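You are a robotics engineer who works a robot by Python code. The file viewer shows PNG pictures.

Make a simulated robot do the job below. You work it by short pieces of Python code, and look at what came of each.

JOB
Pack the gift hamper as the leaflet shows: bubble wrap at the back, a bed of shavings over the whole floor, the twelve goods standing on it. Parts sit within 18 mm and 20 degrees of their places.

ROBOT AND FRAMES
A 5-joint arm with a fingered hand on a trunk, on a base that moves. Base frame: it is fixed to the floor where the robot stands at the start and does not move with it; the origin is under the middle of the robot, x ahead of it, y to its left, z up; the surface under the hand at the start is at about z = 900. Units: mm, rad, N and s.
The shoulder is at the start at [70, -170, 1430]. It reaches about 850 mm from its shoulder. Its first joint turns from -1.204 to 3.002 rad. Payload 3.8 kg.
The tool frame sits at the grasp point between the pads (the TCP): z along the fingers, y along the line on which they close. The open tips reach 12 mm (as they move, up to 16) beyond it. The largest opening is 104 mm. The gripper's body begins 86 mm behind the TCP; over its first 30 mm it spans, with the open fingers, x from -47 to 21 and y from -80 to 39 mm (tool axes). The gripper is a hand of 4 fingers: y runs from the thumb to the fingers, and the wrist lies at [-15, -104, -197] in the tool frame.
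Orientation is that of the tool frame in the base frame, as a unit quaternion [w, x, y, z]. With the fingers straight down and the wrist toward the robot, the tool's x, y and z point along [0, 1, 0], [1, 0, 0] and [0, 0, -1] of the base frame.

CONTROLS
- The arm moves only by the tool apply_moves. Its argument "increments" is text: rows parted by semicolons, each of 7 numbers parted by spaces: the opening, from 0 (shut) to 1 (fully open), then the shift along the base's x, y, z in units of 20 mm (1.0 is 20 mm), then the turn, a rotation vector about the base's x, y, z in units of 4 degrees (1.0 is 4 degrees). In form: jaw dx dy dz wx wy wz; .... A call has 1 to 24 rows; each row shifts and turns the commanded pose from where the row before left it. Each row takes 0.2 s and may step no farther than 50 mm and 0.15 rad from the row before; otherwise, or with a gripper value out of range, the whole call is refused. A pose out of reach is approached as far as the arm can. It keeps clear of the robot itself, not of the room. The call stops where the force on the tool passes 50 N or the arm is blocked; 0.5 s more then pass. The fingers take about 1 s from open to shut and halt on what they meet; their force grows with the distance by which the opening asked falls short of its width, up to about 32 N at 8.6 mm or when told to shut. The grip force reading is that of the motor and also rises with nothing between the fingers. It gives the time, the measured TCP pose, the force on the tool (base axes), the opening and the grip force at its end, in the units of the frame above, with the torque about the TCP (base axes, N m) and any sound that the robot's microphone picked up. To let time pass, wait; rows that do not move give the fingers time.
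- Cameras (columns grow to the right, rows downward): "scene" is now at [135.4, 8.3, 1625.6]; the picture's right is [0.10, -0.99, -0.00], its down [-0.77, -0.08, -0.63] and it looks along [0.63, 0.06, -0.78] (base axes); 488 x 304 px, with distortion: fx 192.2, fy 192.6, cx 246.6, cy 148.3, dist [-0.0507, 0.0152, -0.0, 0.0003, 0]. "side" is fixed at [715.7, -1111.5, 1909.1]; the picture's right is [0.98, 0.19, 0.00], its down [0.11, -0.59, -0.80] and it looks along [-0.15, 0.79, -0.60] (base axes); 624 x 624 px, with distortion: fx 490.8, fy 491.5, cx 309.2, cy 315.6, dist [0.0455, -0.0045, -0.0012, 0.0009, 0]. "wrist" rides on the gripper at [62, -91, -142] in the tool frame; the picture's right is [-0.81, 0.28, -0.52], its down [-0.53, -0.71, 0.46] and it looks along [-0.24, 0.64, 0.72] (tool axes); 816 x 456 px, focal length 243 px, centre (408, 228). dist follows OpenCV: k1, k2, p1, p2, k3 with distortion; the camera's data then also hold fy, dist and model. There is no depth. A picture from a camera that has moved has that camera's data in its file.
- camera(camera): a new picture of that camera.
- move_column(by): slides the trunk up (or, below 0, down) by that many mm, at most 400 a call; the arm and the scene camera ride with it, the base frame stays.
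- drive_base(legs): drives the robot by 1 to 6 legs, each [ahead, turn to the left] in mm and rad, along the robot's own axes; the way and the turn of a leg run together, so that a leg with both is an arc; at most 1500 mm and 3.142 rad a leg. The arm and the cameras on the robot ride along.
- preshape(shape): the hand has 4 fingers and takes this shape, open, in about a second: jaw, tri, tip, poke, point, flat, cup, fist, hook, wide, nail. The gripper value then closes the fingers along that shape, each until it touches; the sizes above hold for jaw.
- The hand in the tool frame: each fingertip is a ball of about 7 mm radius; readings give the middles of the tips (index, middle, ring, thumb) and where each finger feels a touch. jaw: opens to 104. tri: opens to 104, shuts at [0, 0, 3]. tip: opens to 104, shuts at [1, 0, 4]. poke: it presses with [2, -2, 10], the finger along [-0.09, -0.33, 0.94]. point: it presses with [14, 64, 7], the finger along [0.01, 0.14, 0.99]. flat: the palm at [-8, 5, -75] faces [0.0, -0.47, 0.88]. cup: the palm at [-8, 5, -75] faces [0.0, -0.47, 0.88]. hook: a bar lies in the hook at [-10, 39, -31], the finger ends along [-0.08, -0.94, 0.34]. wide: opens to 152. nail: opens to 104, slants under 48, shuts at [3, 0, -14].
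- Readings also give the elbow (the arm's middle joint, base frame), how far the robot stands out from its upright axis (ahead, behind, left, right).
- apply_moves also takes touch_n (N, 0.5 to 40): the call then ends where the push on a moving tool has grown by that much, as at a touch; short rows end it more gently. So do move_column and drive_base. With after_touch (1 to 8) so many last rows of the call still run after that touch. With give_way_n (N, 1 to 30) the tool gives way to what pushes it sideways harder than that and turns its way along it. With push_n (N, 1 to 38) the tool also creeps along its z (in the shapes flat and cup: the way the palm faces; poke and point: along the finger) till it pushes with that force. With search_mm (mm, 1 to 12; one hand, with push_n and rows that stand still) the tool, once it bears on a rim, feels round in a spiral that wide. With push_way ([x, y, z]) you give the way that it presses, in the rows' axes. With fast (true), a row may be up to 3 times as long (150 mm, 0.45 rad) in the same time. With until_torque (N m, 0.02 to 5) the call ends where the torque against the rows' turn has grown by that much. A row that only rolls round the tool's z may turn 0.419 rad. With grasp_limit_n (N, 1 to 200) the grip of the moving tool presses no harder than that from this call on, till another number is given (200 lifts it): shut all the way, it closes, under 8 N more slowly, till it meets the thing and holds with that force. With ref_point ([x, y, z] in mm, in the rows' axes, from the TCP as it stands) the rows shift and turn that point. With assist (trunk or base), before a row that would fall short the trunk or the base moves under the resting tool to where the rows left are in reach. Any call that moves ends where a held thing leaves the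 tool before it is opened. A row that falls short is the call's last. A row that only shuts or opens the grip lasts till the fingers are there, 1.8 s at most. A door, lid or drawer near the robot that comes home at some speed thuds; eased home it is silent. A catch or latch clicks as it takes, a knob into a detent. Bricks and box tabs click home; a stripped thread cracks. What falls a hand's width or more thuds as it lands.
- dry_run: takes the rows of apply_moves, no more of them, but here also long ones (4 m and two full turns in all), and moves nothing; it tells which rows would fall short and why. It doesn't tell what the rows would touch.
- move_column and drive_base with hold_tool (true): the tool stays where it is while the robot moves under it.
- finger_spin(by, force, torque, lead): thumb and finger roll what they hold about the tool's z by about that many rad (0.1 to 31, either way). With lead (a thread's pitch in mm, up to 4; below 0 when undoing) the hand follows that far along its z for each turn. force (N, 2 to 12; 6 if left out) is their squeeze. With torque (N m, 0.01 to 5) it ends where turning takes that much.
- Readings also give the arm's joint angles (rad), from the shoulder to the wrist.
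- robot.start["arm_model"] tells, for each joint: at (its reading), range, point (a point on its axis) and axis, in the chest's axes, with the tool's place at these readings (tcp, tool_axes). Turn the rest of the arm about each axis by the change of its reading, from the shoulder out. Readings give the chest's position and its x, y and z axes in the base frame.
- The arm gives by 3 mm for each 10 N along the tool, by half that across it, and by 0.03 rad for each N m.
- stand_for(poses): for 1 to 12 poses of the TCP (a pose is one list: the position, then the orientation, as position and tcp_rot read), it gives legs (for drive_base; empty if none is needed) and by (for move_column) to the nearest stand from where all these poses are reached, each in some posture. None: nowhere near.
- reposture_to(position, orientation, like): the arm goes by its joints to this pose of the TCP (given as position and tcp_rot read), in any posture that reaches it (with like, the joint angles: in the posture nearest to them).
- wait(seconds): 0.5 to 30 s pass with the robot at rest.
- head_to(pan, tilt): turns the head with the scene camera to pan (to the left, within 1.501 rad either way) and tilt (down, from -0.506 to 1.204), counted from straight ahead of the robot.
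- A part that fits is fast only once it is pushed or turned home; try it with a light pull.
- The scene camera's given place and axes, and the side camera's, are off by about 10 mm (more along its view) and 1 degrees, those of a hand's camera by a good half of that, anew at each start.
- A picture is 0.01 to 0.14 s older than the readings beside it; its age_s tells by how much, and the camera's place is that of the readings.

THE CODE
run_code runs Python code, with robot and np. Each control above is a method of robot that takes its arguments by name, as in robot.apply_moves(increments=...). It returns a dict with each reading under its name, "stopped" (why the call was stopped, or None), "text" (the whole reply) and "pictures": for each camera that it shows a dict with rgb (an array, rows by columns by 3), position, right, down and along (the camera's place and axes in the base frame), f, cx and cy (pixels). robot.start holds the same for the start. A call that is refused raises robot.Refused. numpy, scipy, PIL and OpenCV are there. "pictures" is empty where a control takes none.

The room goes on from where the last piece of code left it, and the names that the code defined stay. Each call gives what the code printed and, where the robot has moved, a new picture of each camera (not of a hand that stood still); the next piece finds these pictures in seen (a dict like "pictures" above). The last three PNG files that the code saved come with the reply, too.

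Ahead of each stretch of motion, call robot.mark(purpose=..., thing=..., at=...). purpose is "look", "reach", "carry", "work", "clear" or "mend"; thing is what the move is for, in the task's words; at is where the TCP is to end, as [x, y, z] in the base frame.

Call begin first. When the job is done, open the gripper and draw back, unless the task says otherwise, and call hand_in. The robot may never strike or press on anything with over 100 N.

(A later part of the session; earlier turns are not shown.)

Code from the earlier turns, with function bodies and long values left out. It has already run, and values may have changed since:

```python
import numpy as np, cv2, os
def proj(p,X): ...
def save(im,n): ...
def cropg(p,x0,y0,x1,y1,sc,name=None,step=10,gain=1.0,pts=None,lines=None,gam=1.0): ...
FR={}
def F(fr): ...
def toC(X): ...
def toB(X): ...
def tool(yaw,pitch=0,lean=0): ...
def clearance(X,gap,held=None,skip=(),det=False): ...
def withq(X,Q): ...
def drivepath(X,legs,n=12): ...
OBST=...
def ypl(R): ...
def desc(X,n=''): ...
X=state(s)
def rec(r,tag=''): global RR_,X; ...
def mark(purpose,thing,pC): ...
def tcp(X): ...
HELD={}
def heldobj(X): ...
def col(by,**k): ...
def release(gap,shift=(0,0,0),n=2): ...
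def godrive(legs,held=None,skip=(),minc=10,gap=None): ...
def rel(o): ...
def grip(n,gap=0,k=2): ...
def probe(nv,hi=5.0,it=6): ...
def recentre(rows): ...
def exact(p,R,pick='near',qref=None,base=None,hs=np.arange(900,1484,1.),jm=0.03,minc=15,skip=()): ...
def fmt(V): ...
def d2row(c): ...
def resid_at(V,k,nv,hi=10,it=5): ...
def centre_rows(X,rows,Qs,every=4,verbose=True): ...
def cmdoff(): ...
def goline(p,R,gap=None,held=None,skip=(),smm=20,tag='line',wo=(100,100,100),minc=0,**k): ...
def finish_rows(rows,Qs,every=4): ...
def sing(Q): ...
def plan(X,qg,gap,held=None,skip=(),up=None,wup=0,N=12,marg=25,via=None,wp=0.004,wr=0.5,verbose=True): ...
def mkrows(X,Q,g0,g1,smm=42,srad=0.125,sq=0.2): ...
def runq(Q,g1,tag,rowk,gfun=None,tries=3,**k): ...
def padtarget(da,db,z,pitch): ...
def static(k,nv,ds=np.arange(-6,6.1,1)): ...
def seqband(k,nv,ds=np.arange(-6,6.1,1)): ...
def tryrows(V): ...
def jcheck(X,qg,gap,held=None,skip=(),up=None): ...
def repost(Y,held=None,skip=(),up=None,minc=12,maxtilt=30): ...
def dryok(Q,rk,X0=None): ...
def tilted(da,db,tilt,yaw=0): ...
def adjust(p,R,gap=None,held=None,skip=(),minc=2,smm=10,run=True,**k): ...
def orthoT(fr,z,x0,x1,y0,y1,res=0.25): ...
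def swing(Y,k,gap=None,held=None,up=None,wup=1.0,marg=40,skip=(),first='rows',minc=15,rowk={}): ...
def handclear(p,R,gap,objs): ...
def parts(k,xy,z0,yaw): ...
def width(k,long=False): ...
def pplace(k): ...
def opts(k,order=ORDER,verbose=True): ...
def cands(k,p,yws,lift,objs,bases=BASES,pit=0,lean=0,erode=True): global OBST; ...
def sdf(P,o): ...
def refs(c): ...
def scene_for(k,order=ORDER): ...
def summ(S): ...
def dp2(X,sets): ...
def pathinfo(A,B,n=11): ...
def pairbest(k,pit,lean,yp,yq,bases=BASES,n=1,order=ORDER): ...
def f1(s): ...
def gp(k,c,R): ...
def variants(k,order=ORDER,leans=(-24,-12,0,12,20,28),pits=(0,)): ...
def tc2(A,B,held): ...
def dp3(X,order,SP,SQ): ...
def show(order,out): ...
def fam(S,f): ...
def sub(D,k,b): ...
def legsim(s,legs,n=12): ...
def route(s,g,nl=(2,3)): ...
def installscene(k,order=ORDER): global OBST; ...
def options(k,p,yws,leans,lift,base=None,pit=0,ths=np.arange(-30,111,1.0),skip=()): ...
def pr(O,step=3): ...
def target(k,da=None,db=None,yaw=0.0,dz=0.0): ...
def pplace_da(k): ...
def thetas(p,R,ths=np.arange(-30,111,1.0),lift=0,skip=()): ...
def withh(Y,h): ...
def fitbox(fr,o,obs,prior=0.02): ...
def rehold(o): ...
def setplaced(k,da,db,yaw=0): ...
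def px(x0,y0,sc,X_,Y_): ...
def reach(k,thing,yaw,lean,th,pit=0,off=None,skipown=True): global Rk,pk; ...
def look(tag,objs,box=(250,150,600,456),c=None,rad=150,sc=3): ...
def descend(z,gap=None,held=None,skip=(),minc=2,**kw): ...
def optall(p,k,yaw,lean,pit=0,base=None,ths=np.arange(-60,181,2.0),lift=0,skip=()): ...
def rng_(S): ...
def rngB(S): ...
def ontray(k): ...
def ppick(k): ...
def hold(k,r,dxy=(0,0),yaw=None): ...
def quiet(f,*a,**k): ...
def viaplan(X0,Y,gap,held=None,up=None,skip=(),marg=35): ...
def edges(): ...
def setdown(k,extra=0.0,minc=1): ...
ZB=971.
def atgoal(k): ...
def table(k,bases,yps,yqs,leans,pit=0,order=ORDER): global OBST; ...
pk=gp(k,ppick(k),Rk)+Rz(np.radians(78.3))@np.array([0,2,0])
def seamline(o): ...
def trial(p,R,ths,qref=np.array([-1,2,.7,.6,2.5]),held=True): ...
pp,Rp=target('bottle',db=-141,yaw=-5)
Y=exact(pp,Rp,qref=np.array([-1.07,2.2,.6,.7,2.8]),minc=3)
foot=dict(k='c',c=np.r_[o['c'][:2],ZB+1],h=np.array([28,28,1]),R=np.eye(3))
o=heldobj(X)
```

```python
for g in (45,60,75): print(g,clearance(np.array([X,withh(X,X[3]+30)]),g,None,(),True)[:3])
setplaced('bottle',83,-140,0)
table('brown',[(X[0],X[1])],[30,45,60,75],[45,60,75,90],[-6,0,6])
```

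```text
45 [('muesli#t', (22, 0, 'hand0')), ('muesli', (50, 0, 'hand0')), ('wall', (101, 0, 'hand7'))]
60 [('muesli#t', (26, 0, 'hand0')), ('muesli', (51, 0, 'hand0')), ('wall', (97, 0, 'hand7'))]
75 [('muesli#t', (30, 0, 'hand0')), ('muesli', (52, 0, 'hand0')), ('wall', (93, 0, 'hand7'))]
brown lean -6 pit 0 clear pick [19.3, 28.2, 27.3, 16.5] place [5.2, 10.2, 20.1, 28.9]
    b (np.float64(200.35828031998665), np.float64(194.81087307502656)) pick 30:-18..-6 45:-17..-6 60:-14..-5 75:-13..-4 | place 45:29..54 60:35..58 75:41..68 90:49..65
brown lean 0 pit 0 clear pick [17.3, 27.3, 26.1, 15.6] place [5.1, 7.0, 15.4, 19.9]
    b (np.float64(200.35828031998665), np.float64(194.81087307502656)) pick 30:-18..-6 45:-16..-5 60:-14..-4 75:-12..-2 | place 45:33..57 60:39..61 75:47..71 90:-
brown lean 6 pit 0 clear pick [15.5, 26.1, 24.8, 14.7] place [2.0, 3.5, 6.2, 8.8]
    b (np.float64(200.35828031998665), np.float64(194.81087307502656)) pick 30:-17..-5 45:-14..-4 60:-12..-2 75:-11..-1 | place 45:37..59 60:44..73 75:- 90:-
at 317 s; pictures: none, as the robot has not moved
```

```python
mark('clear','green bottle',tcp(X)+[0,0,50])
release(75,n=3)
HELD.clear()
col(50)
look('77',[OBST['bottle'],OBST['bottle#t'],OBST['muesli']],c=OBST['bottle']['c'],rad=200)
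R_=tool(50,0,0);p_=gp('brown',ppick('brown'),R_)
def trial(p,R,ths,qref=np.array([-1,2,.7,.6,2.5]),held=True,skip=()):
    H=HELD['S'] if held else None;up=HELD['up'] if held else None;g=RR_['finger_gap']
    for th in ths:
        Xt=X.copy();Xt[2]=np.radians(th)
        Y=exact(p,R,qref=qref,base=Xt[:3],minc=3,skip=skip)
        if Y is None: print(th,None);continue
        print(th,Y[3:].round(2),tcp(Xt).round(),tcp(withq(Xt,Y[4:])[0]).round(),'drive',clearance(drivepath(X,[[0,np.radians(th)-X[2]]]),g,H,(),True)[:1])
        jcheck(Xt,Y[4:],g,H,(),up)
trial(p_,R_,(-14,-11,-8,-6),qref=np.array([-.9,1.9,.9,.7,1.8]),held=False,skip=('brown',))
```

```text
open t 318.7 stop None tcpC [1069.7  125.7 1162.7] ypl [10.7 -0.  11.6] F [-0.3 -0.4 -0.4] gap 73.4 gf 0.0 base [198.5 193.9] 43.09 h 1295.7 q [-1.08  2.26  0.5   0.82  2.84] ['mean force: [-0.09, -0.07, -0.08]', "joints allow a turn about the tool's z of: [0.0, 0.0]"]
col t 319.9 stop None tcpC [1070.3  125.4 1211.3] ypl [10.7 -0.  11.6] F [-0.8 -0.   1.2] gap 73.4 gf 0.1 base [199.7 194.3] 43.09 h 1346.0 q [-1.08  2.26  0.51  0.82  2.84] []
s77 crop 445 286 4
-14 [1211.61   -0.59    2.33    1.91    0.51    1.51] [ 615. -574. 1211.] [ 584. -177. 1135.] drive [('bottle#t', (38, 0, 'hand5'))]
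 joint line: len 423.0 dev 50.0 sink 3.0 tilt None [('tea', (85, 37, 'hand5')), ('brown', (97, 45, 'hand0')), ('toffee', (114, 39, 'hand5')), ('honey#t', (126, 42, 'hand5'))]
-11 [1278.64   -0.73    2.22    1.9     0.39    1.4 ] [ 655. -551. 1211.] [ 584. -177. 1068.] drive [('bottle#t', (38, 0, 'hand5'))]
 joint line: len 426.0 dev 53.0 sink 1.0 tilt None [('tea', (23, 39, 'hand5')), ('brown', (31, 46, 'hand0')), ('toffee', (51, 44, 'hand15')), ('honey#t', (62, 43, 'hand5'))]
-8 [1321.39   -0.82    2.12    1.87    0.34    1.32] [ 693. -526. 1211.] [ 584. -177. 1025.] drive [('bottle#t', (38, 0, 'hand5'))]
 joint line: len 433.0 dev 58.0 sink 0.0 tilt None [('tea', (-16, 38, 'hand5')), ('brown', (-1, 46, 'hand0')), ('toffee', (11, 44, 'hand15')), ('honey#t', (24, 43, 'hand5'))]
-6 [1344.     -0.86    2.06    1.86    0.32    1.27] [ 718. -509. 1211.] [ 584. -177. 1002.] drive [('bottle#t', (38, 0, 'hand5'))]
 joint line: len 439.0 dev 62.0 sink 0.0 tilt None [('tea', (-28, 38, 'hand10')), ('toffee', (-10, 43, 'hand15')), ('brown', (-1, 46, 'hand0')), ('honey#t', (5, 43, 'hand6'))]
at 320 s; pictures: scene, wrist, side, b.png, a.png
```

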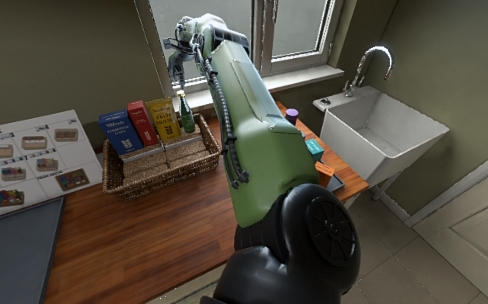

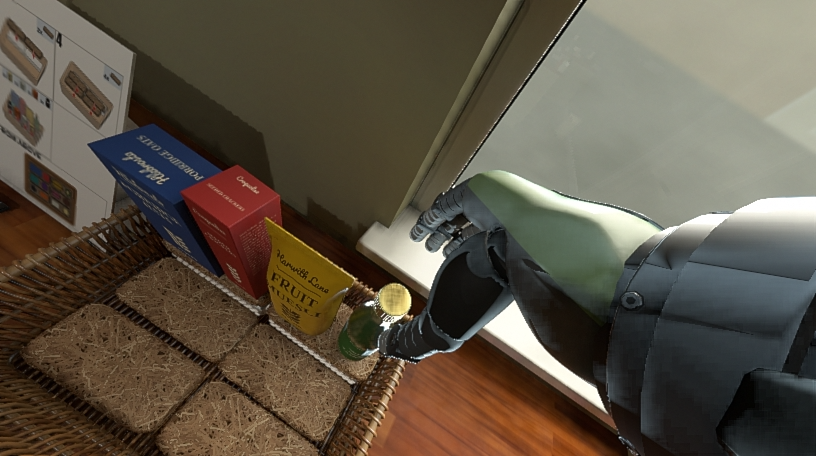

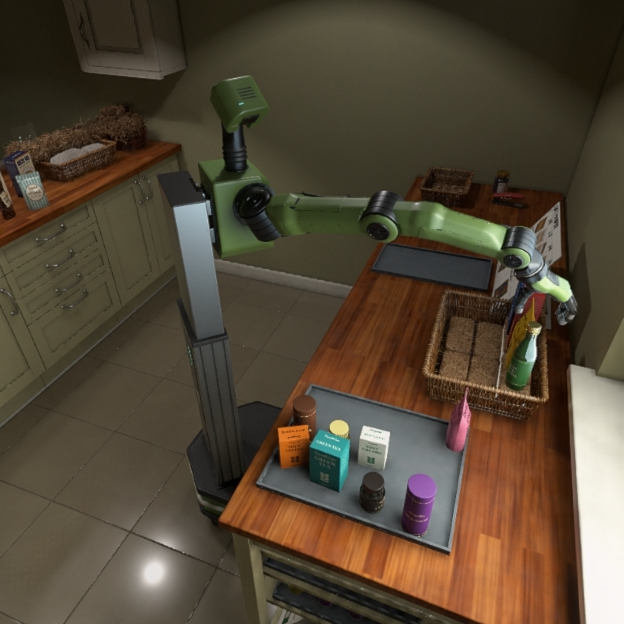

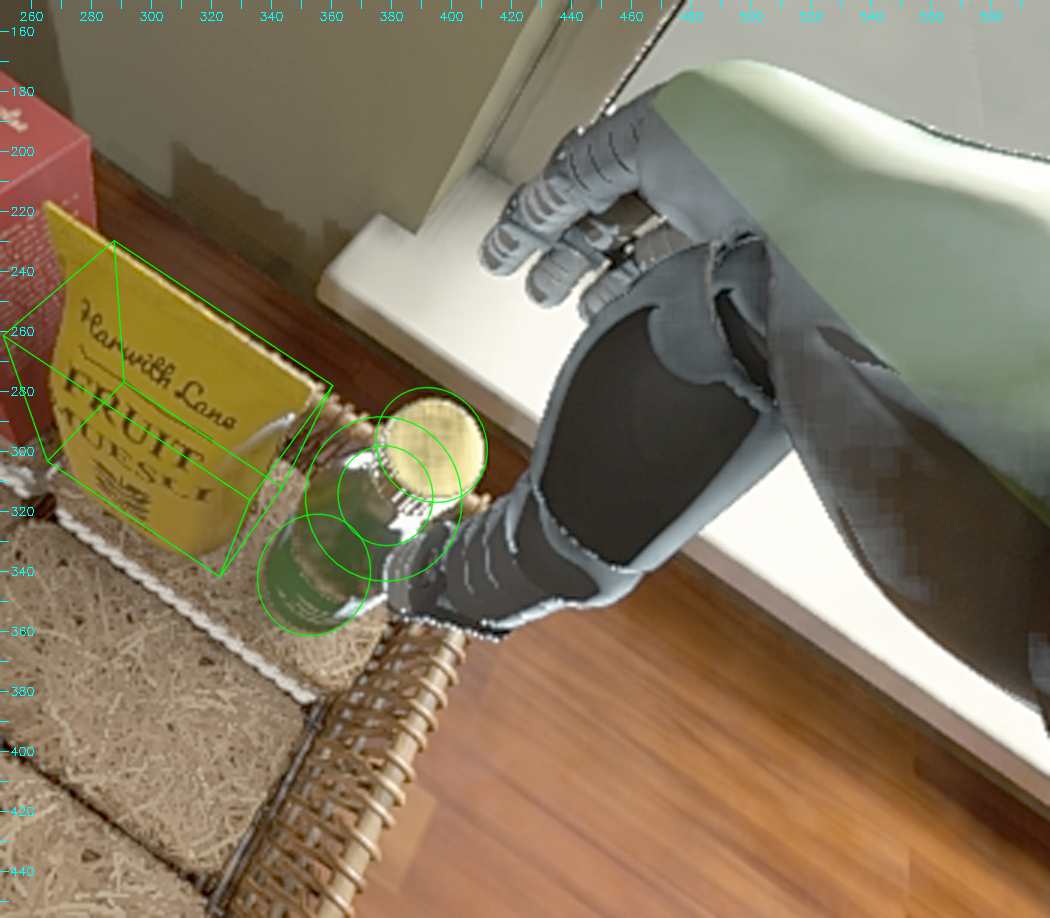

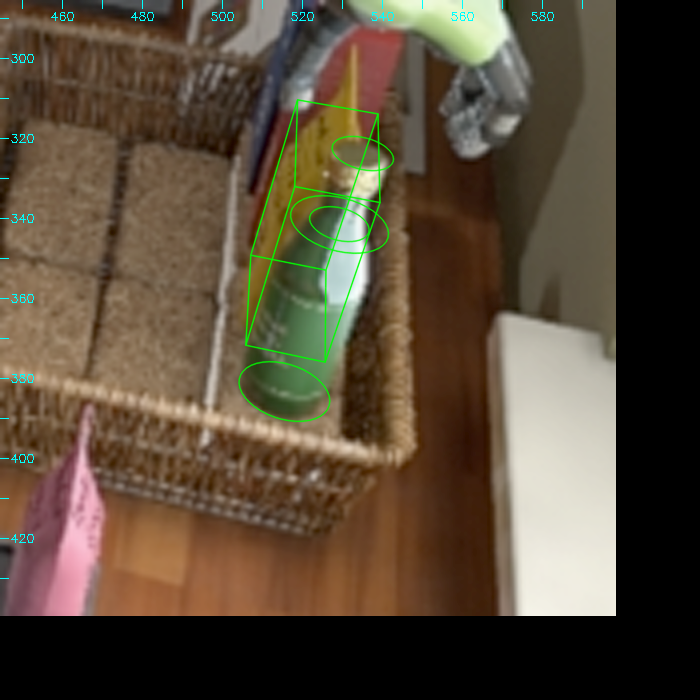

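```python
def trialB(p,R,ths,qref=np.array([-.9,1.9,.9,.7,1.8]),held=False,skip=()):
    """arm first, then the turn"""
    H=HELD['S'] if held else None;up=HELD['up'] if held else None;g=RR_['finger_gap'];out={}
    for th in ths:
        b=np.r_[X[:2],np.radians(th)];Y=exact(p,R,qref=qref,base=b,minc=3,skip=skip)
        if Y is None: print(th,None);continue
        X1=withq(X,Y[4:])[0];X2=X1.copy();X2[2]=b[2]
        print(th,Y[3:].round(2),tcp(X1).round(),tcp(X2).round(),'drive',clearance(drivepath(X1,[[0,b[2]-X[2]]]),g,H,(),True)[:2])
        jcheck(X,Y[4:],g,H,(),up);out[th]=Y
    return out
for yw in (50,55):
    R_=tool(yw,0,0);p_=gp('brown',ppick('brown'),R_);o_=trialB(p_,R_,(-14,-13,-12,-11),skip=('brown',))
```

```text
-14 [1211.61   -0.59    2.33    1.91    0.51    1.51] [ 720.  315. 1135.] [ 584. -177. 1135.] drive [('brown', (99, 12, 'hand5')), ('toffee', (125, 12, 'hand15'))]
 joint line: len 423.0 dev 50.0 sink 3.0 tilt None [('muesli#t', (-7, 13, 'hand10')), ('bottle#t', (11, 7, 'hand10')), ('red', (25, 16, 'hand1')), ('muesli', (34, 17, 'hand10'))]
-13 [1238.93   -0.65    2.29    1.91    0.46    1.47] [ 722.  306. 1107.] [ 584. -177. 1107.] drive [('brown', (72, 11, 'hand15')), ('toffee', (99, 12, 'hand15'))]
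 joint line: len 423.0 dev 50.0 sink 2.0 tilt None [('muesli#t', (-14, 12, 'hand10')), ('bottle#t', (6, 7, 'hand10')), ('muesli', (22, 17, 'hand10')), ('red', (28, 19, 'hand7'))]
-12 [1260.49   -0.69    2.25    1.9     0.42    1.43] [ 724.  297. 1086.] [ 584. -177. 1086.] drive [('brown', (51, 11, 'hand15')), ('toffee', (80, 12, 'hand15'))]
 joint line: len 424.0 dev 51.0 sink 1.0 tilt None [('muesli#t', (-18, 13, 'hand11')), ('bottle#t', (3, 7, 'hand10')), ('muesli', (13, 17, 'hand10')), ('bottle', (29, 12, 'hand10'))]
-11 [1278.64   -0.73    2.22    1.9     0.39    1.4 ] [ 725.  288. 1068.] [ 584. -177. 1068.] drive [('brown', (32, 11, 'hand15')), ('toffee', (65, 12, 'hand15'))]
 joint line: len 426.0 dev 53.0 sink 1.0 tilt None [('muesli#t', (-18, 13, 'hand11')), ('bottle#t', (1, 7, 'hand10')), ('muesli', (6, 16, 'hand10')), ('bottle', (21, 13, 'hand10'))]
-14 [1191.87   -0.56    2.36    1.87    0.62    1.47] [ 720.  314. 1154.] [ 583. -177. 1154.] drive [('brown', (119, 12, 'hand5')), ('tea', (143, 11, 'hand15'))]
 joint line: len 418.0 dev 49.0 sink 5.0 tilt None [('muesli#t', (-1, 13, 'hand10')), ('bottle#t', (14, 7, 'hand10')), ('red', (25, 16, 'hand1')), ('muesli', (44, 17, 'hand10'))]
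-13 [1225.79   -0.63    2.31    1.87    0.55    1.42] [ 722.  305. 1120.] [ 583. -177. 1120.] drive [('brown', (85, 11, 'hand15')), ('toffee', (110, 12, 'hand15'))]
 joint line: len 418.0 dev 48.0 sink 3.0 tilt None [('muesli#t', (-9, 12, 'hand10')), ('bottle#t', (8, 7, 'hand10')), ('red', (28, 19, 'hand7')), ('muesli', (29, 17, 'hand10'))]
-12 [1250.46   -0.68    2.27    1.87    0.51    1.38] [ 724.  296. 1096.] [ 583. -177. 1096.] drive [('brown', (61, 11, 'hand15')), ('toffee', (87, 12, 'hand15'))]
 joint line: len 419.0 dev 49.0 sink 2.0 tilt None [('muesli#t', (-16, 13, 'hand11')), ('bottle#t', (3, 7, 'hand10')), ('muesli', (18, 17, 'hand10')), ('red', (32, 18, 'hand2'))]
-11 [1270.5    -0.73    2.24    1.87    0.48    1.35] [ 726.  287. 1076.] [ 583. -177. 1076.] drive [('brown', (41, 11, 'hand15')), ('toffee', (70, 12, 'hand15'))]
 joint line: len 421.0 dev 50.0 sink 1.0 tilt None [('muesli#t', (-17, 12, 'hand11')), ('bottle#t', (1, 7, 'hand10')), ('muesli', (10, 16, 'hand10')), ('bottle', (25, 12, 'hand10'))]
at 320 s; pictures: none, as the robot has not moved
```

```python
k='brown'
reach('brown','brown tin',52,0,-11.8)
print(pk)
look('78',[OBST['brown'],OBST['toffee'],OBST['honey'],OBST['honey#t'],OBST['tea']],c=OBST['brown']['c'],rad=180)
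```

```text
drive [[0.0, -0.96]] a max 200.0 [('bottle#t', (38, 0, 'hand5')), ('muesli#t', (56, 0, 'hand0')), ('bottle', (85, 0, 'hand5'))]
drive t 322.9 stop None tcpC [ 648.  -555.1 1211.6] ypl [-44.   -0.2  11.6] F [ 0.4 -0.2  1.8] gap 73.4 gf 0.1 base [200.6 194.7] -11.57 h 1344.9 q [-1.08  2.26  0.51  0.83  2.84] []
pick base [201. 195.] -11.6 h 1267.0 q [-0.71  2.24  1.89  0.44  1.39] tcp [ 583.5 -176.9 1000.2] ypl [52. -0.  0.] elbow [ 339. -277. 1408.]
 joint line: len 424.0 dev 51.0 sink 1.0 tilt None [('tea', (32, 39, 'hand5')), ('brown', (41, 45, 'hand0')), ('toffee', (62, 44, 'hand15')), ('honey#t', (72, 43, 'hand5'))]
repost t 326.6 stop None tcpC [ 583.1 -177.1 1077.7] ypl [52.  -0.1 -0.2] F [0.3 0.1 0.4] gap 73.4 gf 0.0 base [199.5 194. ] -11.53 h 1344.7 q [-0.71  2.25  1.89  0.44  1.39] []
   off by [-0.5 -0.2 -0.2] [ 0.    0.    0.   -0.01 -0.  ]
[ 583.7   -176.782 1000.223]
s78 crop 233 348 4
at 327 s; pictures: scene, wrist, side, b.png, a.png
```

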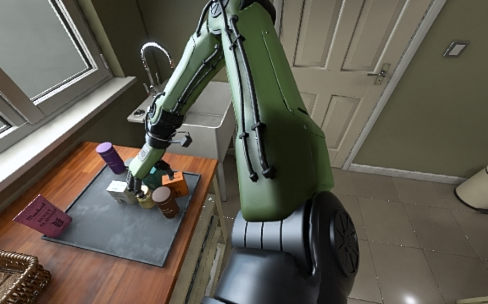

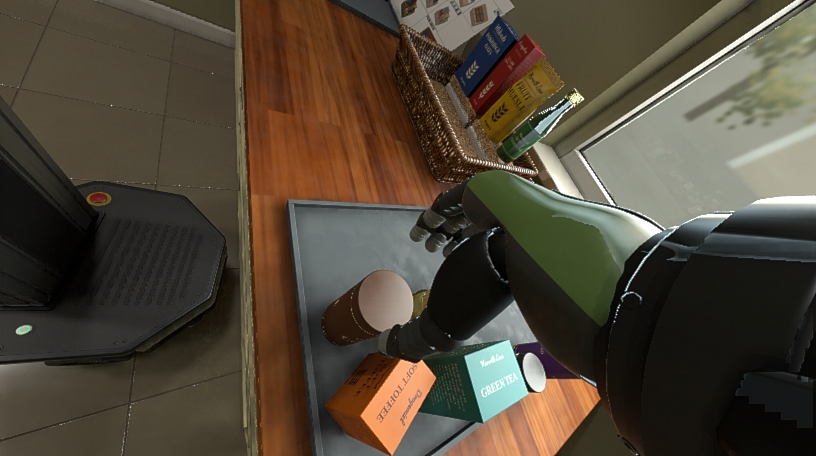

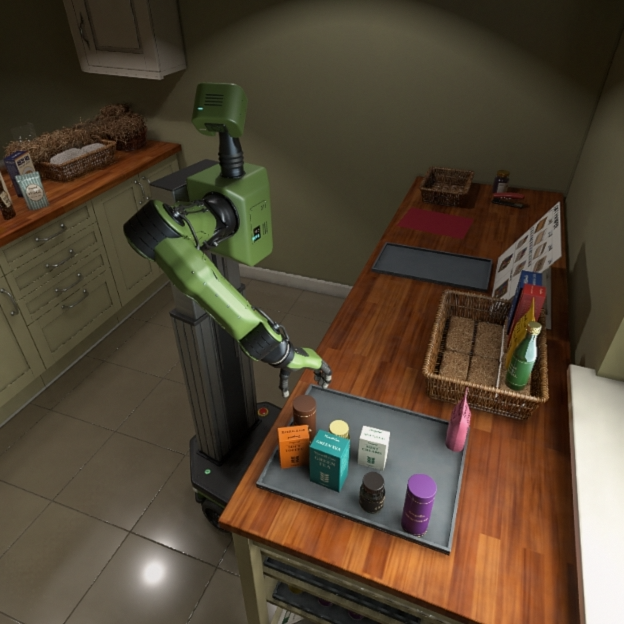

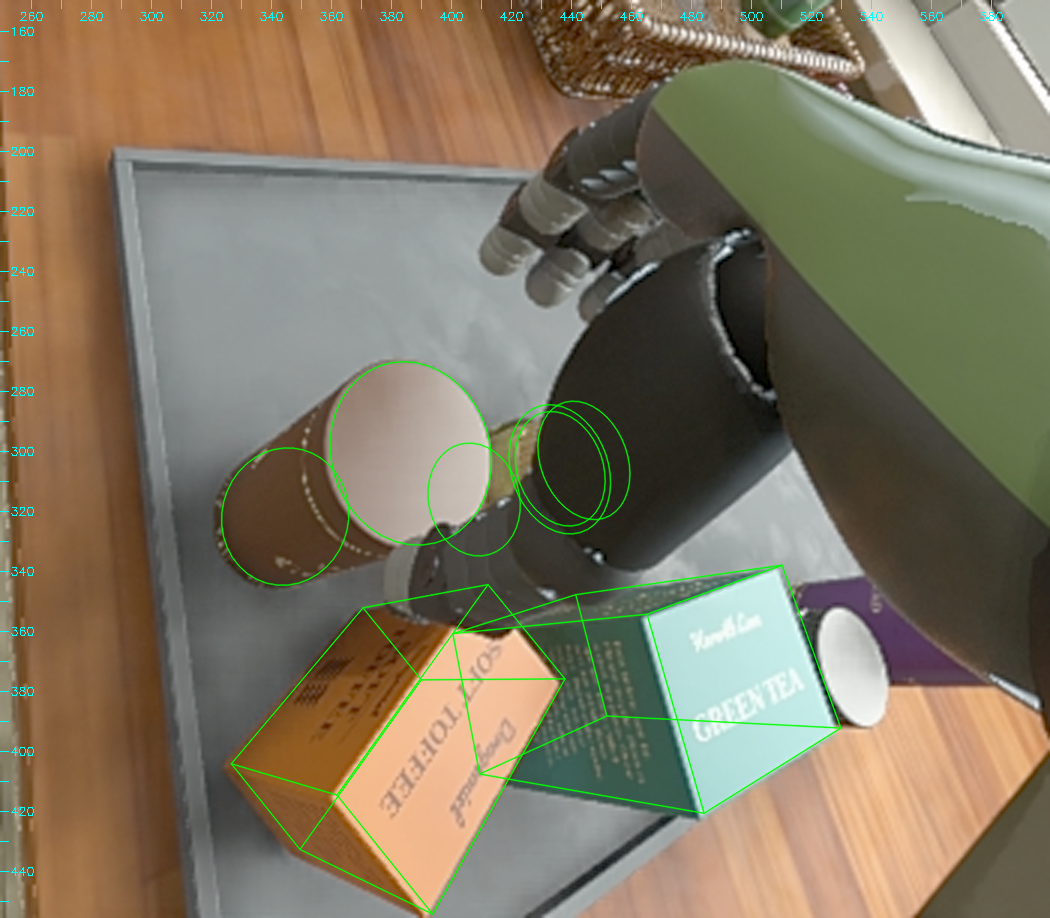

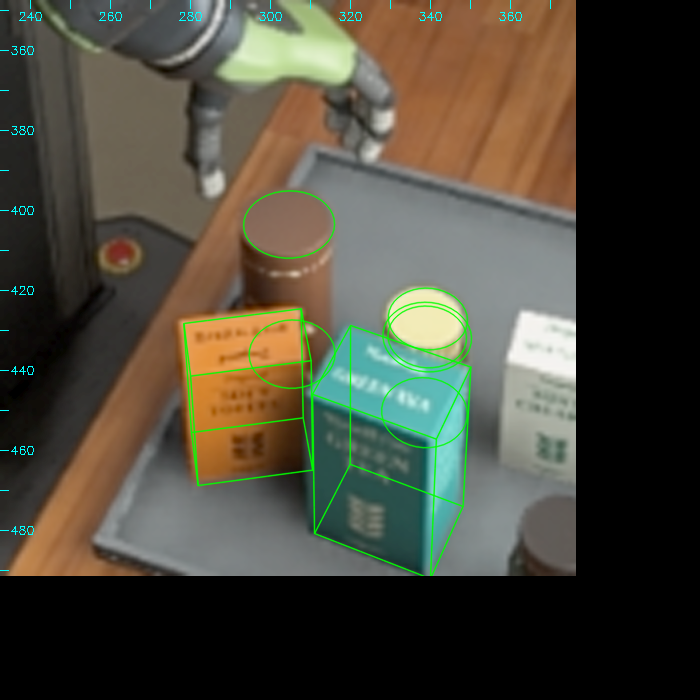

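```python
descend(pk[2]-1,skip=('brown',))
if np.linalg.norm(RR_['force'])<4:
    r=grip(14)
    print([l for l in r['text'].split('\n') if 'fingertips' in l])
look('79',[OBST['brown'],OBST['toffee']],c=OBST['brown']['c'],rad=150)
```

```text
down [('toffee', (32, 13, 'hand16')), ('honey#t', (33, 13, 'hand10')), ('honey', (35, 13, 'hand10')), ('tea', (75, 13, 'hand20'))]
col t 328.0 stop None tcpC [ 584.2 -175.5 1000.5] ypl [52.  -0.1 -0.2] F [ 0.4 -0.3 -0.3] gap 73.4 gf 0.1 base [200.6 195.6] -11.53 h 1267.5 q [-0.71  2.25  1.89  0.44  1.39] []
grip t 329.8 stop None tcpC [ 582.5 -175.9 1000. ] ypl [51.9 -0.1 -0.2] F [ 0.4  0.4 -0.1] gap 48.3 gf 14.1 base [198.9 195.2] -11.53 h 1267.0 q [-0.71  2.25  1.89  0.44  1.39] ['mean force: [0.14, 0.19, 0.04]', 'touch: [[3.8, 26.0, 4.3], [-11.0, 27.5, 4.2], [-23.6, 22.1, 0.0], [0.5, -26.8, 2.9]]', "joints allow a turn about the tool's z of: [0.0, 0.0]"]
['fingertips: [[5.7, 30.6, 5.0], [-10.8, 33.0, 4.1], [-26.8, 27.1, 0.3], [1.5, -31.8, 2.5]]']
s79 crop 245 360 5
at 330 s; pictures: scene, wrist, side, b.png, a.png
```

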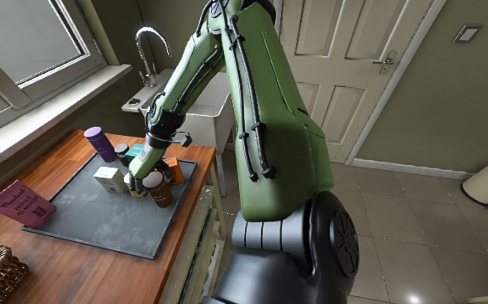

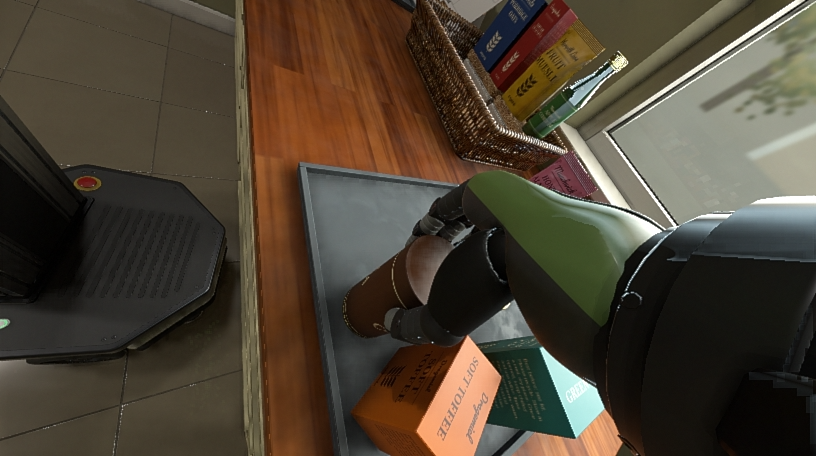

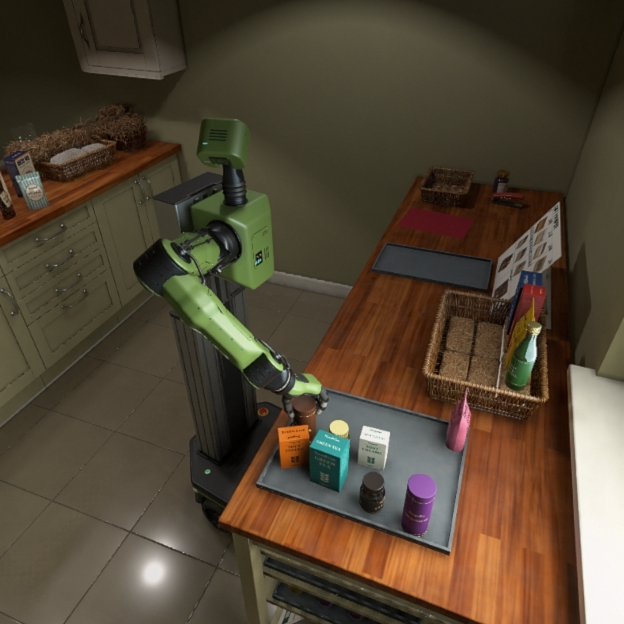

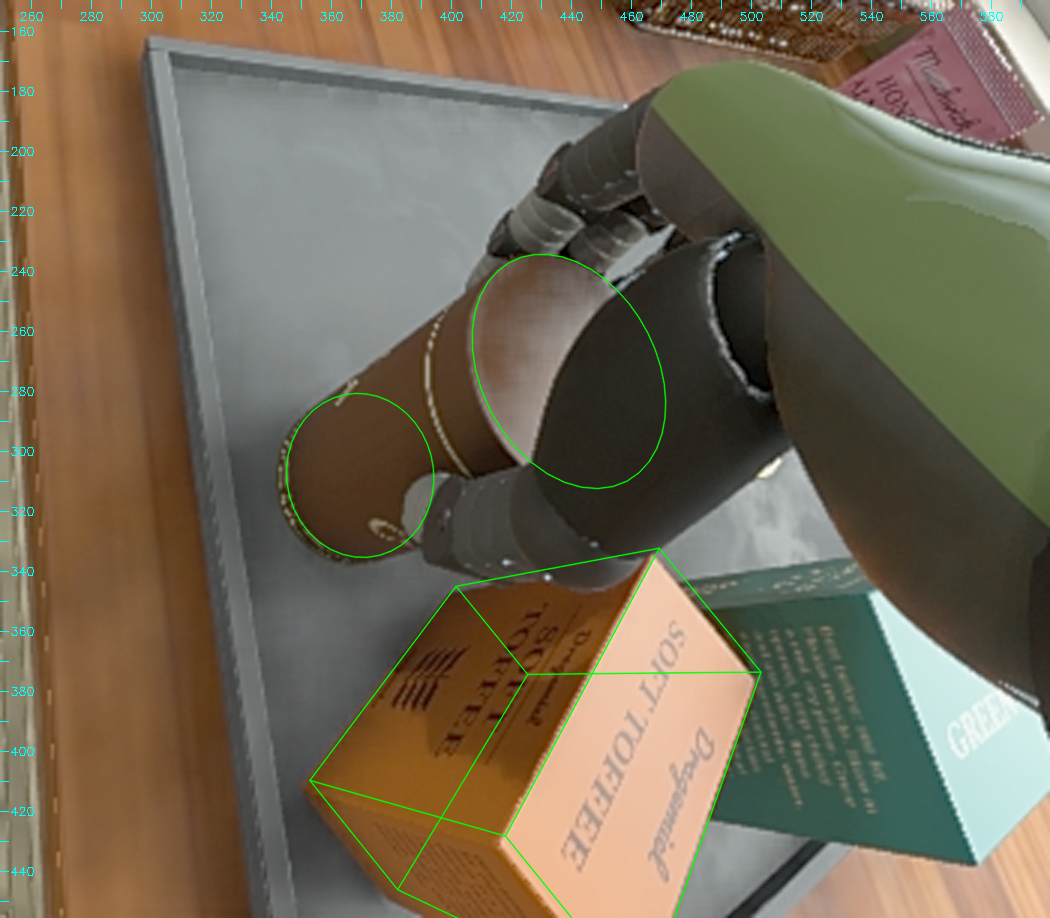

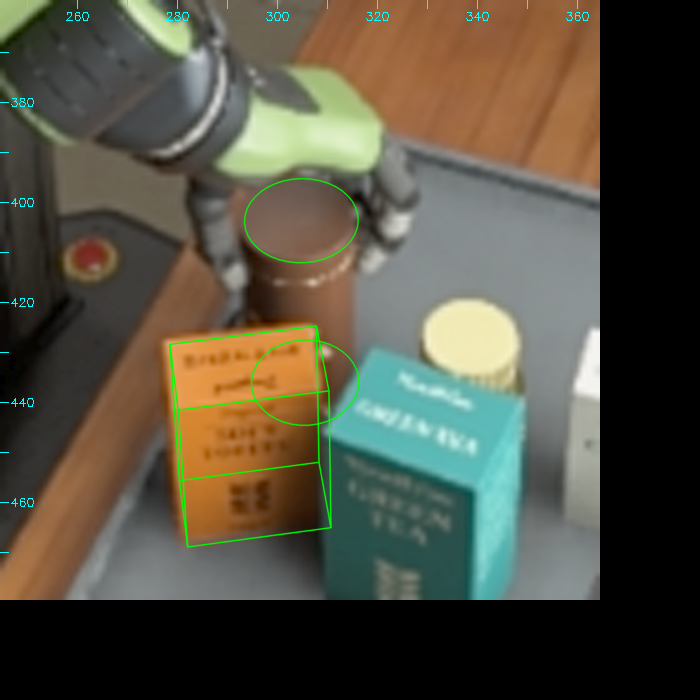

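```python
LC=np.array([1150,640,980.])
res=[]
for key in FR:
    try:
        p=F(key)
    except Exception as e: continue
    d=toB(LC)-p['position'];z=d@p['along']
    if z>50:
        uv=proj(p,toB(LC))[0];H,W=p['rgb'].shape[:2]
        if 0<uv[0]<W and 0<uv[1]<H: res.append((round(p['f']/z*np.linalg.norm(d)/z,2),key,uv.round().tolist(),toC(p['position']).round().tolist()))
res.sort(reverse=True)
for x in res[:20]: print(x)
```

```text
(np.float64(1.77), 'wrist19', [150.0, 54.0], [961.0, 424.0, 1201.0])
(np.float64(1.73), 'wrist18', [148.0, 61.0], [962.0, 424.0, 1209.0])
(np.float64(1.5), 'wrist13', [166.0, 83.0], [955.0, 417.0, 1217.0])
(np.float64(1.44), 'w33', [235.0, 8.0], [826.0, 426.0, 1049.0])
(np.float64(1.3), 'wrist33', [160.0, 81.0], [830.0, 377.0, 1157.0])
(np.float64(1.23), 'wrist10', [174.0, 124.0], [955.0, 413.0, 1272.0])
(np.float64(1.22), 'wrist5', [69.0, 128.0], [966.0, 246.0, 1425.0])
(np.float64(1.08), 'wrist31', [215.0, 92.0], [822.0, 417.0, 1165.0])
(np.float64(1.08), 'w43', [261.0, 34.0], [820.0, 422.0, 1197.0])
(np.float64(1.03), 'wBed', [260.0, 44.0], [821.0, 423.0, 1211.0])
(np.float64(1.02), 'w76', [123.0, 103.0], [977.0, 142.0, 1323.0])
(np.float64(0.95), 'w69', [151.0, 188.0], [979.0, 216.0, 1282.0])
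(np.float64(0.89), 'w77', [137.0, 129.0], [977.0, 143.0, 1370.0])
(np.float64(0.85), 'wrist9', [553.0, 162.0], [808.0, 834.0, 1082.0])
(np.float64(0.85), 'w54', [244.0, 204.0], [975.0, 403.0, 1274.0])
(np.float64(0.84), 'w68', [151.0, 207.0], [981.0, 168.0, 1342.0])
(np.float64(0.84), 'w63', [193.0, 209.0], [980.0, 326.0, 1356.0])
(np.float64(0.84), 'w59', [670.0, 263.0], [746.0, 214.0, 1222.0])
(np.float64(0.78), 'w70', [176.0, 218.0], [981.0, 213.0, 1355.0])
(np.float64(0.76), 'wrist4', [532.0, 175.0], [806.0, 836.0, 1117.0])
at 330 s; pictures: none, as the robot has not moved
```

```python
for nm,key in zip('abc',('w54','wrist19','wrist9')):
    p=F(key);save(cropg(p,0,0,816,456,2,gam=0.7,step=20),nm+'.png')
```

```text
at 330 s; pictures: a.png, b.png, c.png
```

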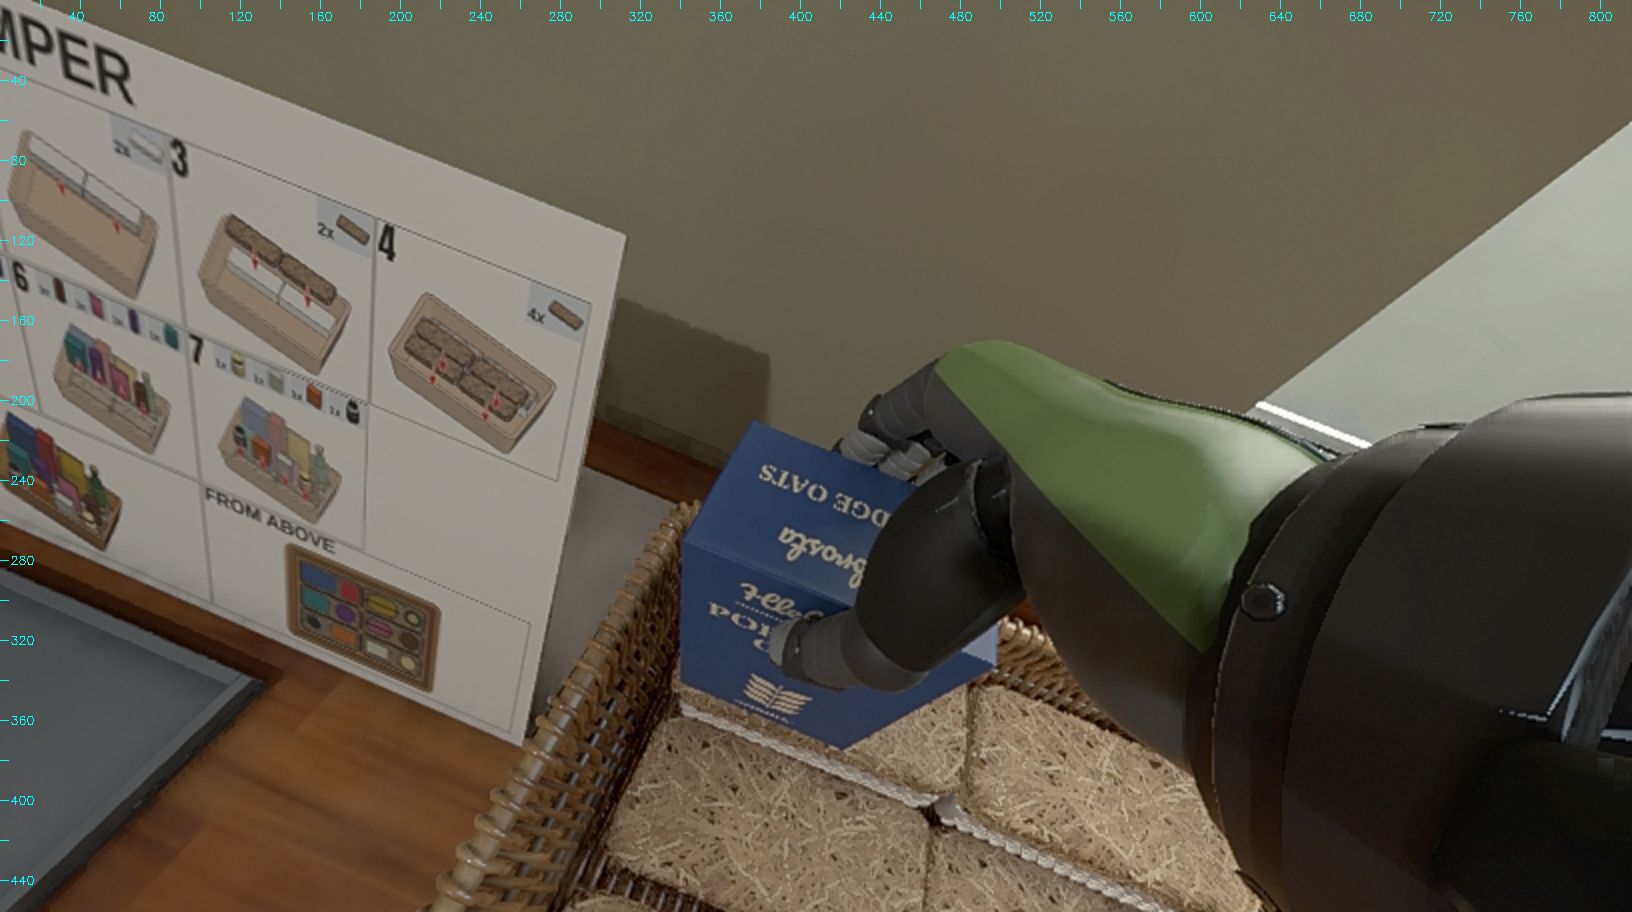

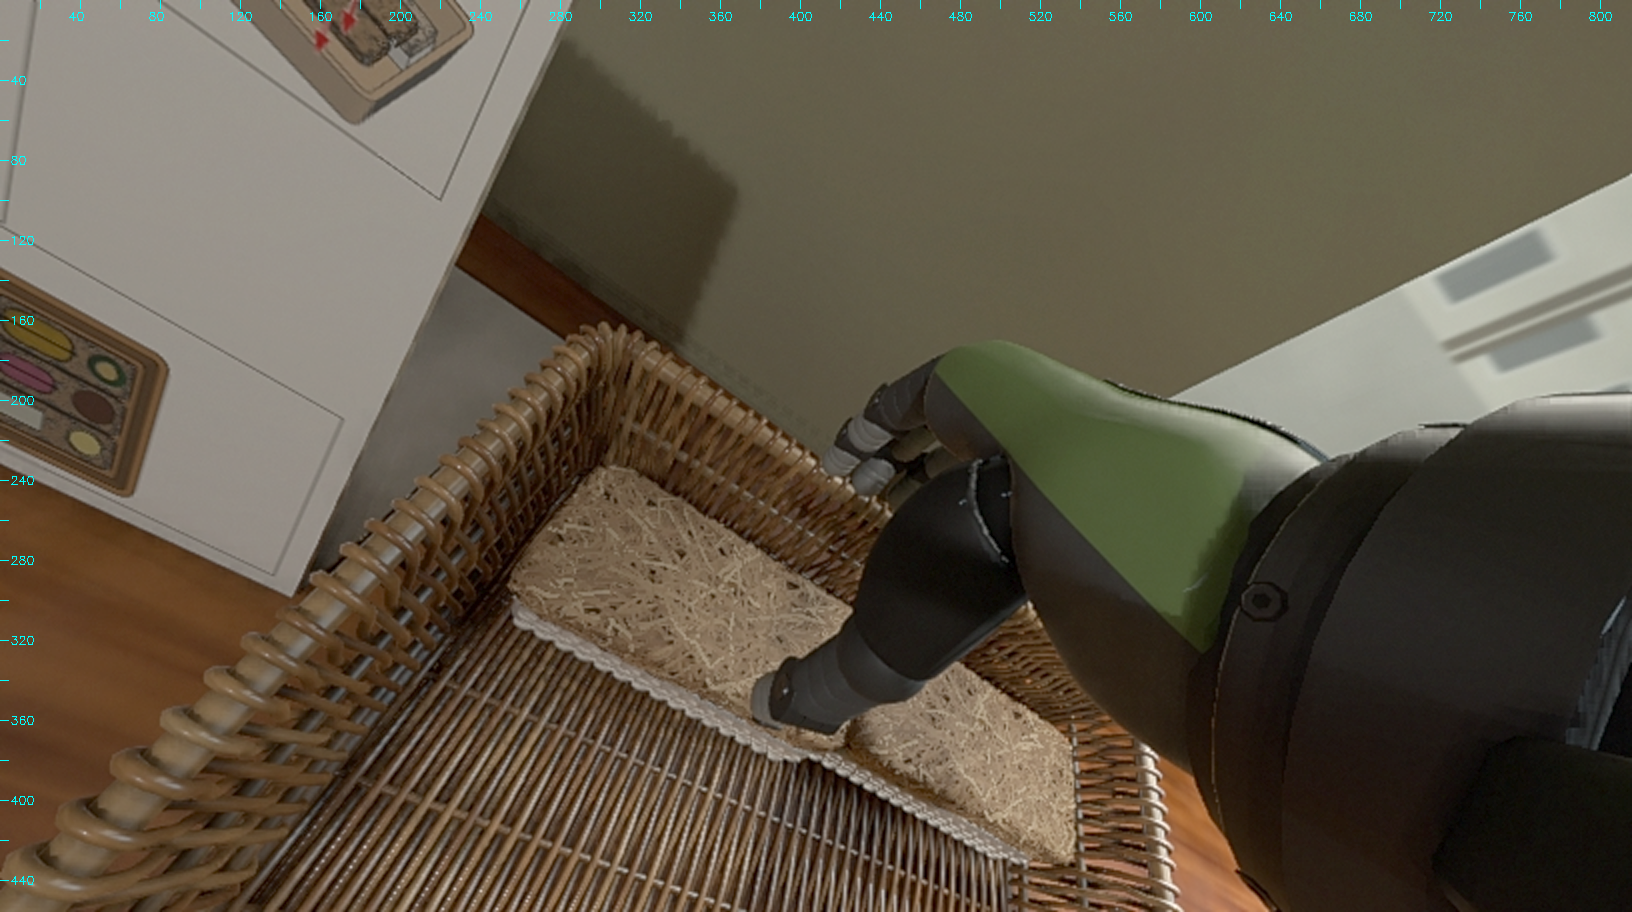

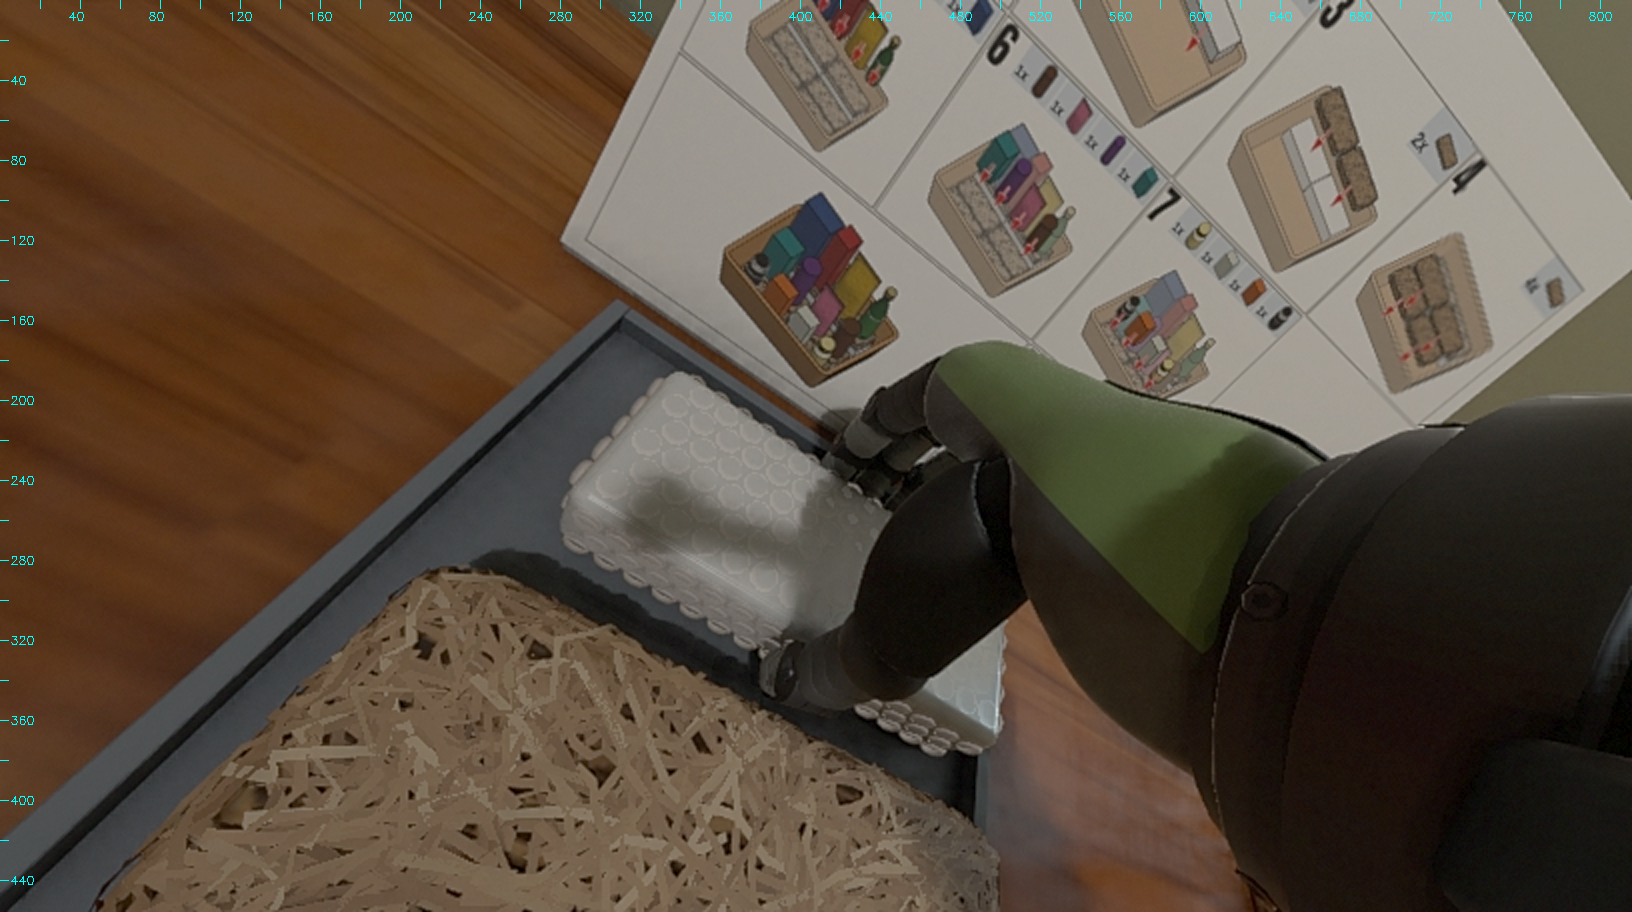

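```python
hold('brown',r,yaw=0);edges()
Xs=X.copy()
for yw in (16,20,23):
    pp,Rp=target('brown',da=0,db=-137,yaw=yw);print(yw,pp,ypl(Rp))
    X=withh(Xs,Xs[3]+140)
    try: trial(pp,Rp,(45,48,52,56),qref=np.array([-1,2,.7,.9,1.8]))
    finally: X=Xs.copy()
```

```text
width 53.6 mid -0.0
model offset along the closing line 0.1
held brown [-9.3 -0.  33.9] 4
16 [ 978.615  131.002 1026.   ] [68.722 -0.126 -0.213]
45 [1203.54   -0.83    2.08    0.83    1.02    1.76] [ 720.  311. 1140.] [ 979.  131. 1229.] drive [('toffee', (47, 0, 'held'))]
 joint line: len 340.0 dev 40.0 sink 0.0 tilt 0.4 [('bottle', (37, 49, 'held')), ('bottle#t', (39, 49, 'held')), ('basket#n', (46, 13, 'held')), ('muesli', (46, 46, 'held'))]
48 [1249.84   -0.86    1.98    0.85    0.95    1.7 ] [ 713.  338. 1140.] [ 979.  131. 1183.] drive [('toffee', (47, 0, 'held'))]
 joint line: len 355.0 dev 45.0 sink 0.0 tilt 0.3 [('bottle', (28, 49, 'held')), ('basket#n', (37, 15, 'held')), ('bottle#t', (38, 49, 'hand10')), ('muesli', (40, 48, 'held'))]
52 [1291.67   -0.89    1.87    0.83    0.92    1.64] [ 702.  373. 1140.] [ 979.  131. 1141.] drive [('toffee', (47, 0, 'held'))]
 joint line: len 389.0 dev 55.0 sink 6.0 tilt 1.1 [('basket#n', (28, 19, 'held')), ('muesli#t', (28, 49, 'hand11')), ('bottle', (28, 49, 'held')), ('basket#N', (33, 19, 'held'))]
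56 [1322.27   -0.91    1.77    0.79    0.92    1.59] [ 688.  408. 1140.] [ 979.  131. 1111.] drive [('toffee', (47, 0, 'held'))]
 joint line: len 432.0 dev 67.0 sink 0.0 tilt 1.8 [('basket#n', (18, 20, 'held')), ('muesli', (18, 49, 'hand11')), ('basket#N', (24, 20, 'held')), ('bottle', (24, 49, 'hand10'))]
20 [ 978.39  130.38 1026.  ] [72.722 -0.126 -0.213]
45 [1150.96   -0.8     2.12    0.7     1.2     1.75] [ 720.  311. 1140.] [ 978.  130. 1282.] drive [('toffee', (47, 0, 'held'))]
 joint line: len 363.0 dev 48.0 sink 0.0 tilt 0.5 [('bottle#t', (44, 48, 'held')), ('basket#n', (53, 11, 'held')), ('muesli#t', (54, 46, 'held')), ('basket#N', (61, 11, 'held'))]
48 [1223.5    -0.85    2.01    0.78    1.07    1.67] [ 713.  338. 1140.] [ 978.  130. 1210.] drive [('toffee', (47, 0, 'held'))]
 joint line: len 361.0 dev 48.0 sink 0.0 tilt 0.2 [('bottle', (29, 49, 'held')), ('muesli', (39, 47, 'held')), ('bottle#t', (39, 49, 'held')), ('basket#n', (43, 14, 'held'))]
52 [1272.16   -0.89    1.89    0.77    1.02    1.6 ] [ 702.  373. 1140.] [ 978.  130. 1161.] drive [('toffee', (47, 0, 'held'))]
 joint line: len 391.0 dev 57.0 sink 1.0 tilt 1.0 [('bottle', (28, 49, 'held')), ('muesli#t', (31, 49, 'hand11')), ('basket#n', (33, 16, 'held')), ('basket#N', (38, 18, 'held'))]
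56 [1305.11   -0.91    1.78    0.73    1.01    1.55] [ 688.  408. 1140.] [ 978.  130. 1128.] drive [('toffee', (47, 0, 'held'))]
 joint line: len 432.0 dev 68.0 sink 2.0 tilt 1.8 [('basket#n', (24, 19, 'held')), ('muesli#t', (28, 49, 'hand12')), ('bottle', (28, 49, 'held')), ('basket#N', (29, 20, 'held'))]
23 [ 978.25   129.904 1026.   ] [75.722 -0.126 -0.213]
45 None
48 [1195.03   -0.84    2.03    0.7     1.18    1.65] [ 713.  338. 1140.] [ 978.  130. 1238.] drive [('toffee', (47, 0, 'held'))]
 joint line: len 370.0 dev 51.0 sink 0.0 tilt 0.2 [('bottle#t', (39, 49, 'held')), ('bottle', (41, 48, 'held')), ('basket#n', (47, 13, 'held')), ('muesli', (48, 44, 'held'))]
52 [1254.32   -0.88    1.91    0.72    1.1     1.58] [ 702.  373. 1140.] [ 978.  130. 1179.] drive [('toffee', (47, 0, 'held'))]
 joint line: len 394.0 dev 58.0 sink 0.0 tilt 1.0 [('bottle', (28, 49, 'held')), ('basket#n', (37, 15, 'held')), ('muesli', (38, 47, 'held')), ('bottle#t', (39, 49, 'held'))]
56 [1290.03   -0.91    1.8     0.69    1.09    1.52] [ 688.  408. 1140.] [ 978.  130. 1143.] drive [('toffee', (47, 0, 'held'))]
 joint line: len 433.0 dev 69.0 sink 5.0 tilt 1.7 [('basket#n', (28, 19, 'held')), ('bottle', (28, 49, 'held')), ('muesli#t', (32, 49, 'hand11')), ('basket#N', (33, 19, 'held'))]
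at 330 s; pictures: none, as the robot has not moved
```

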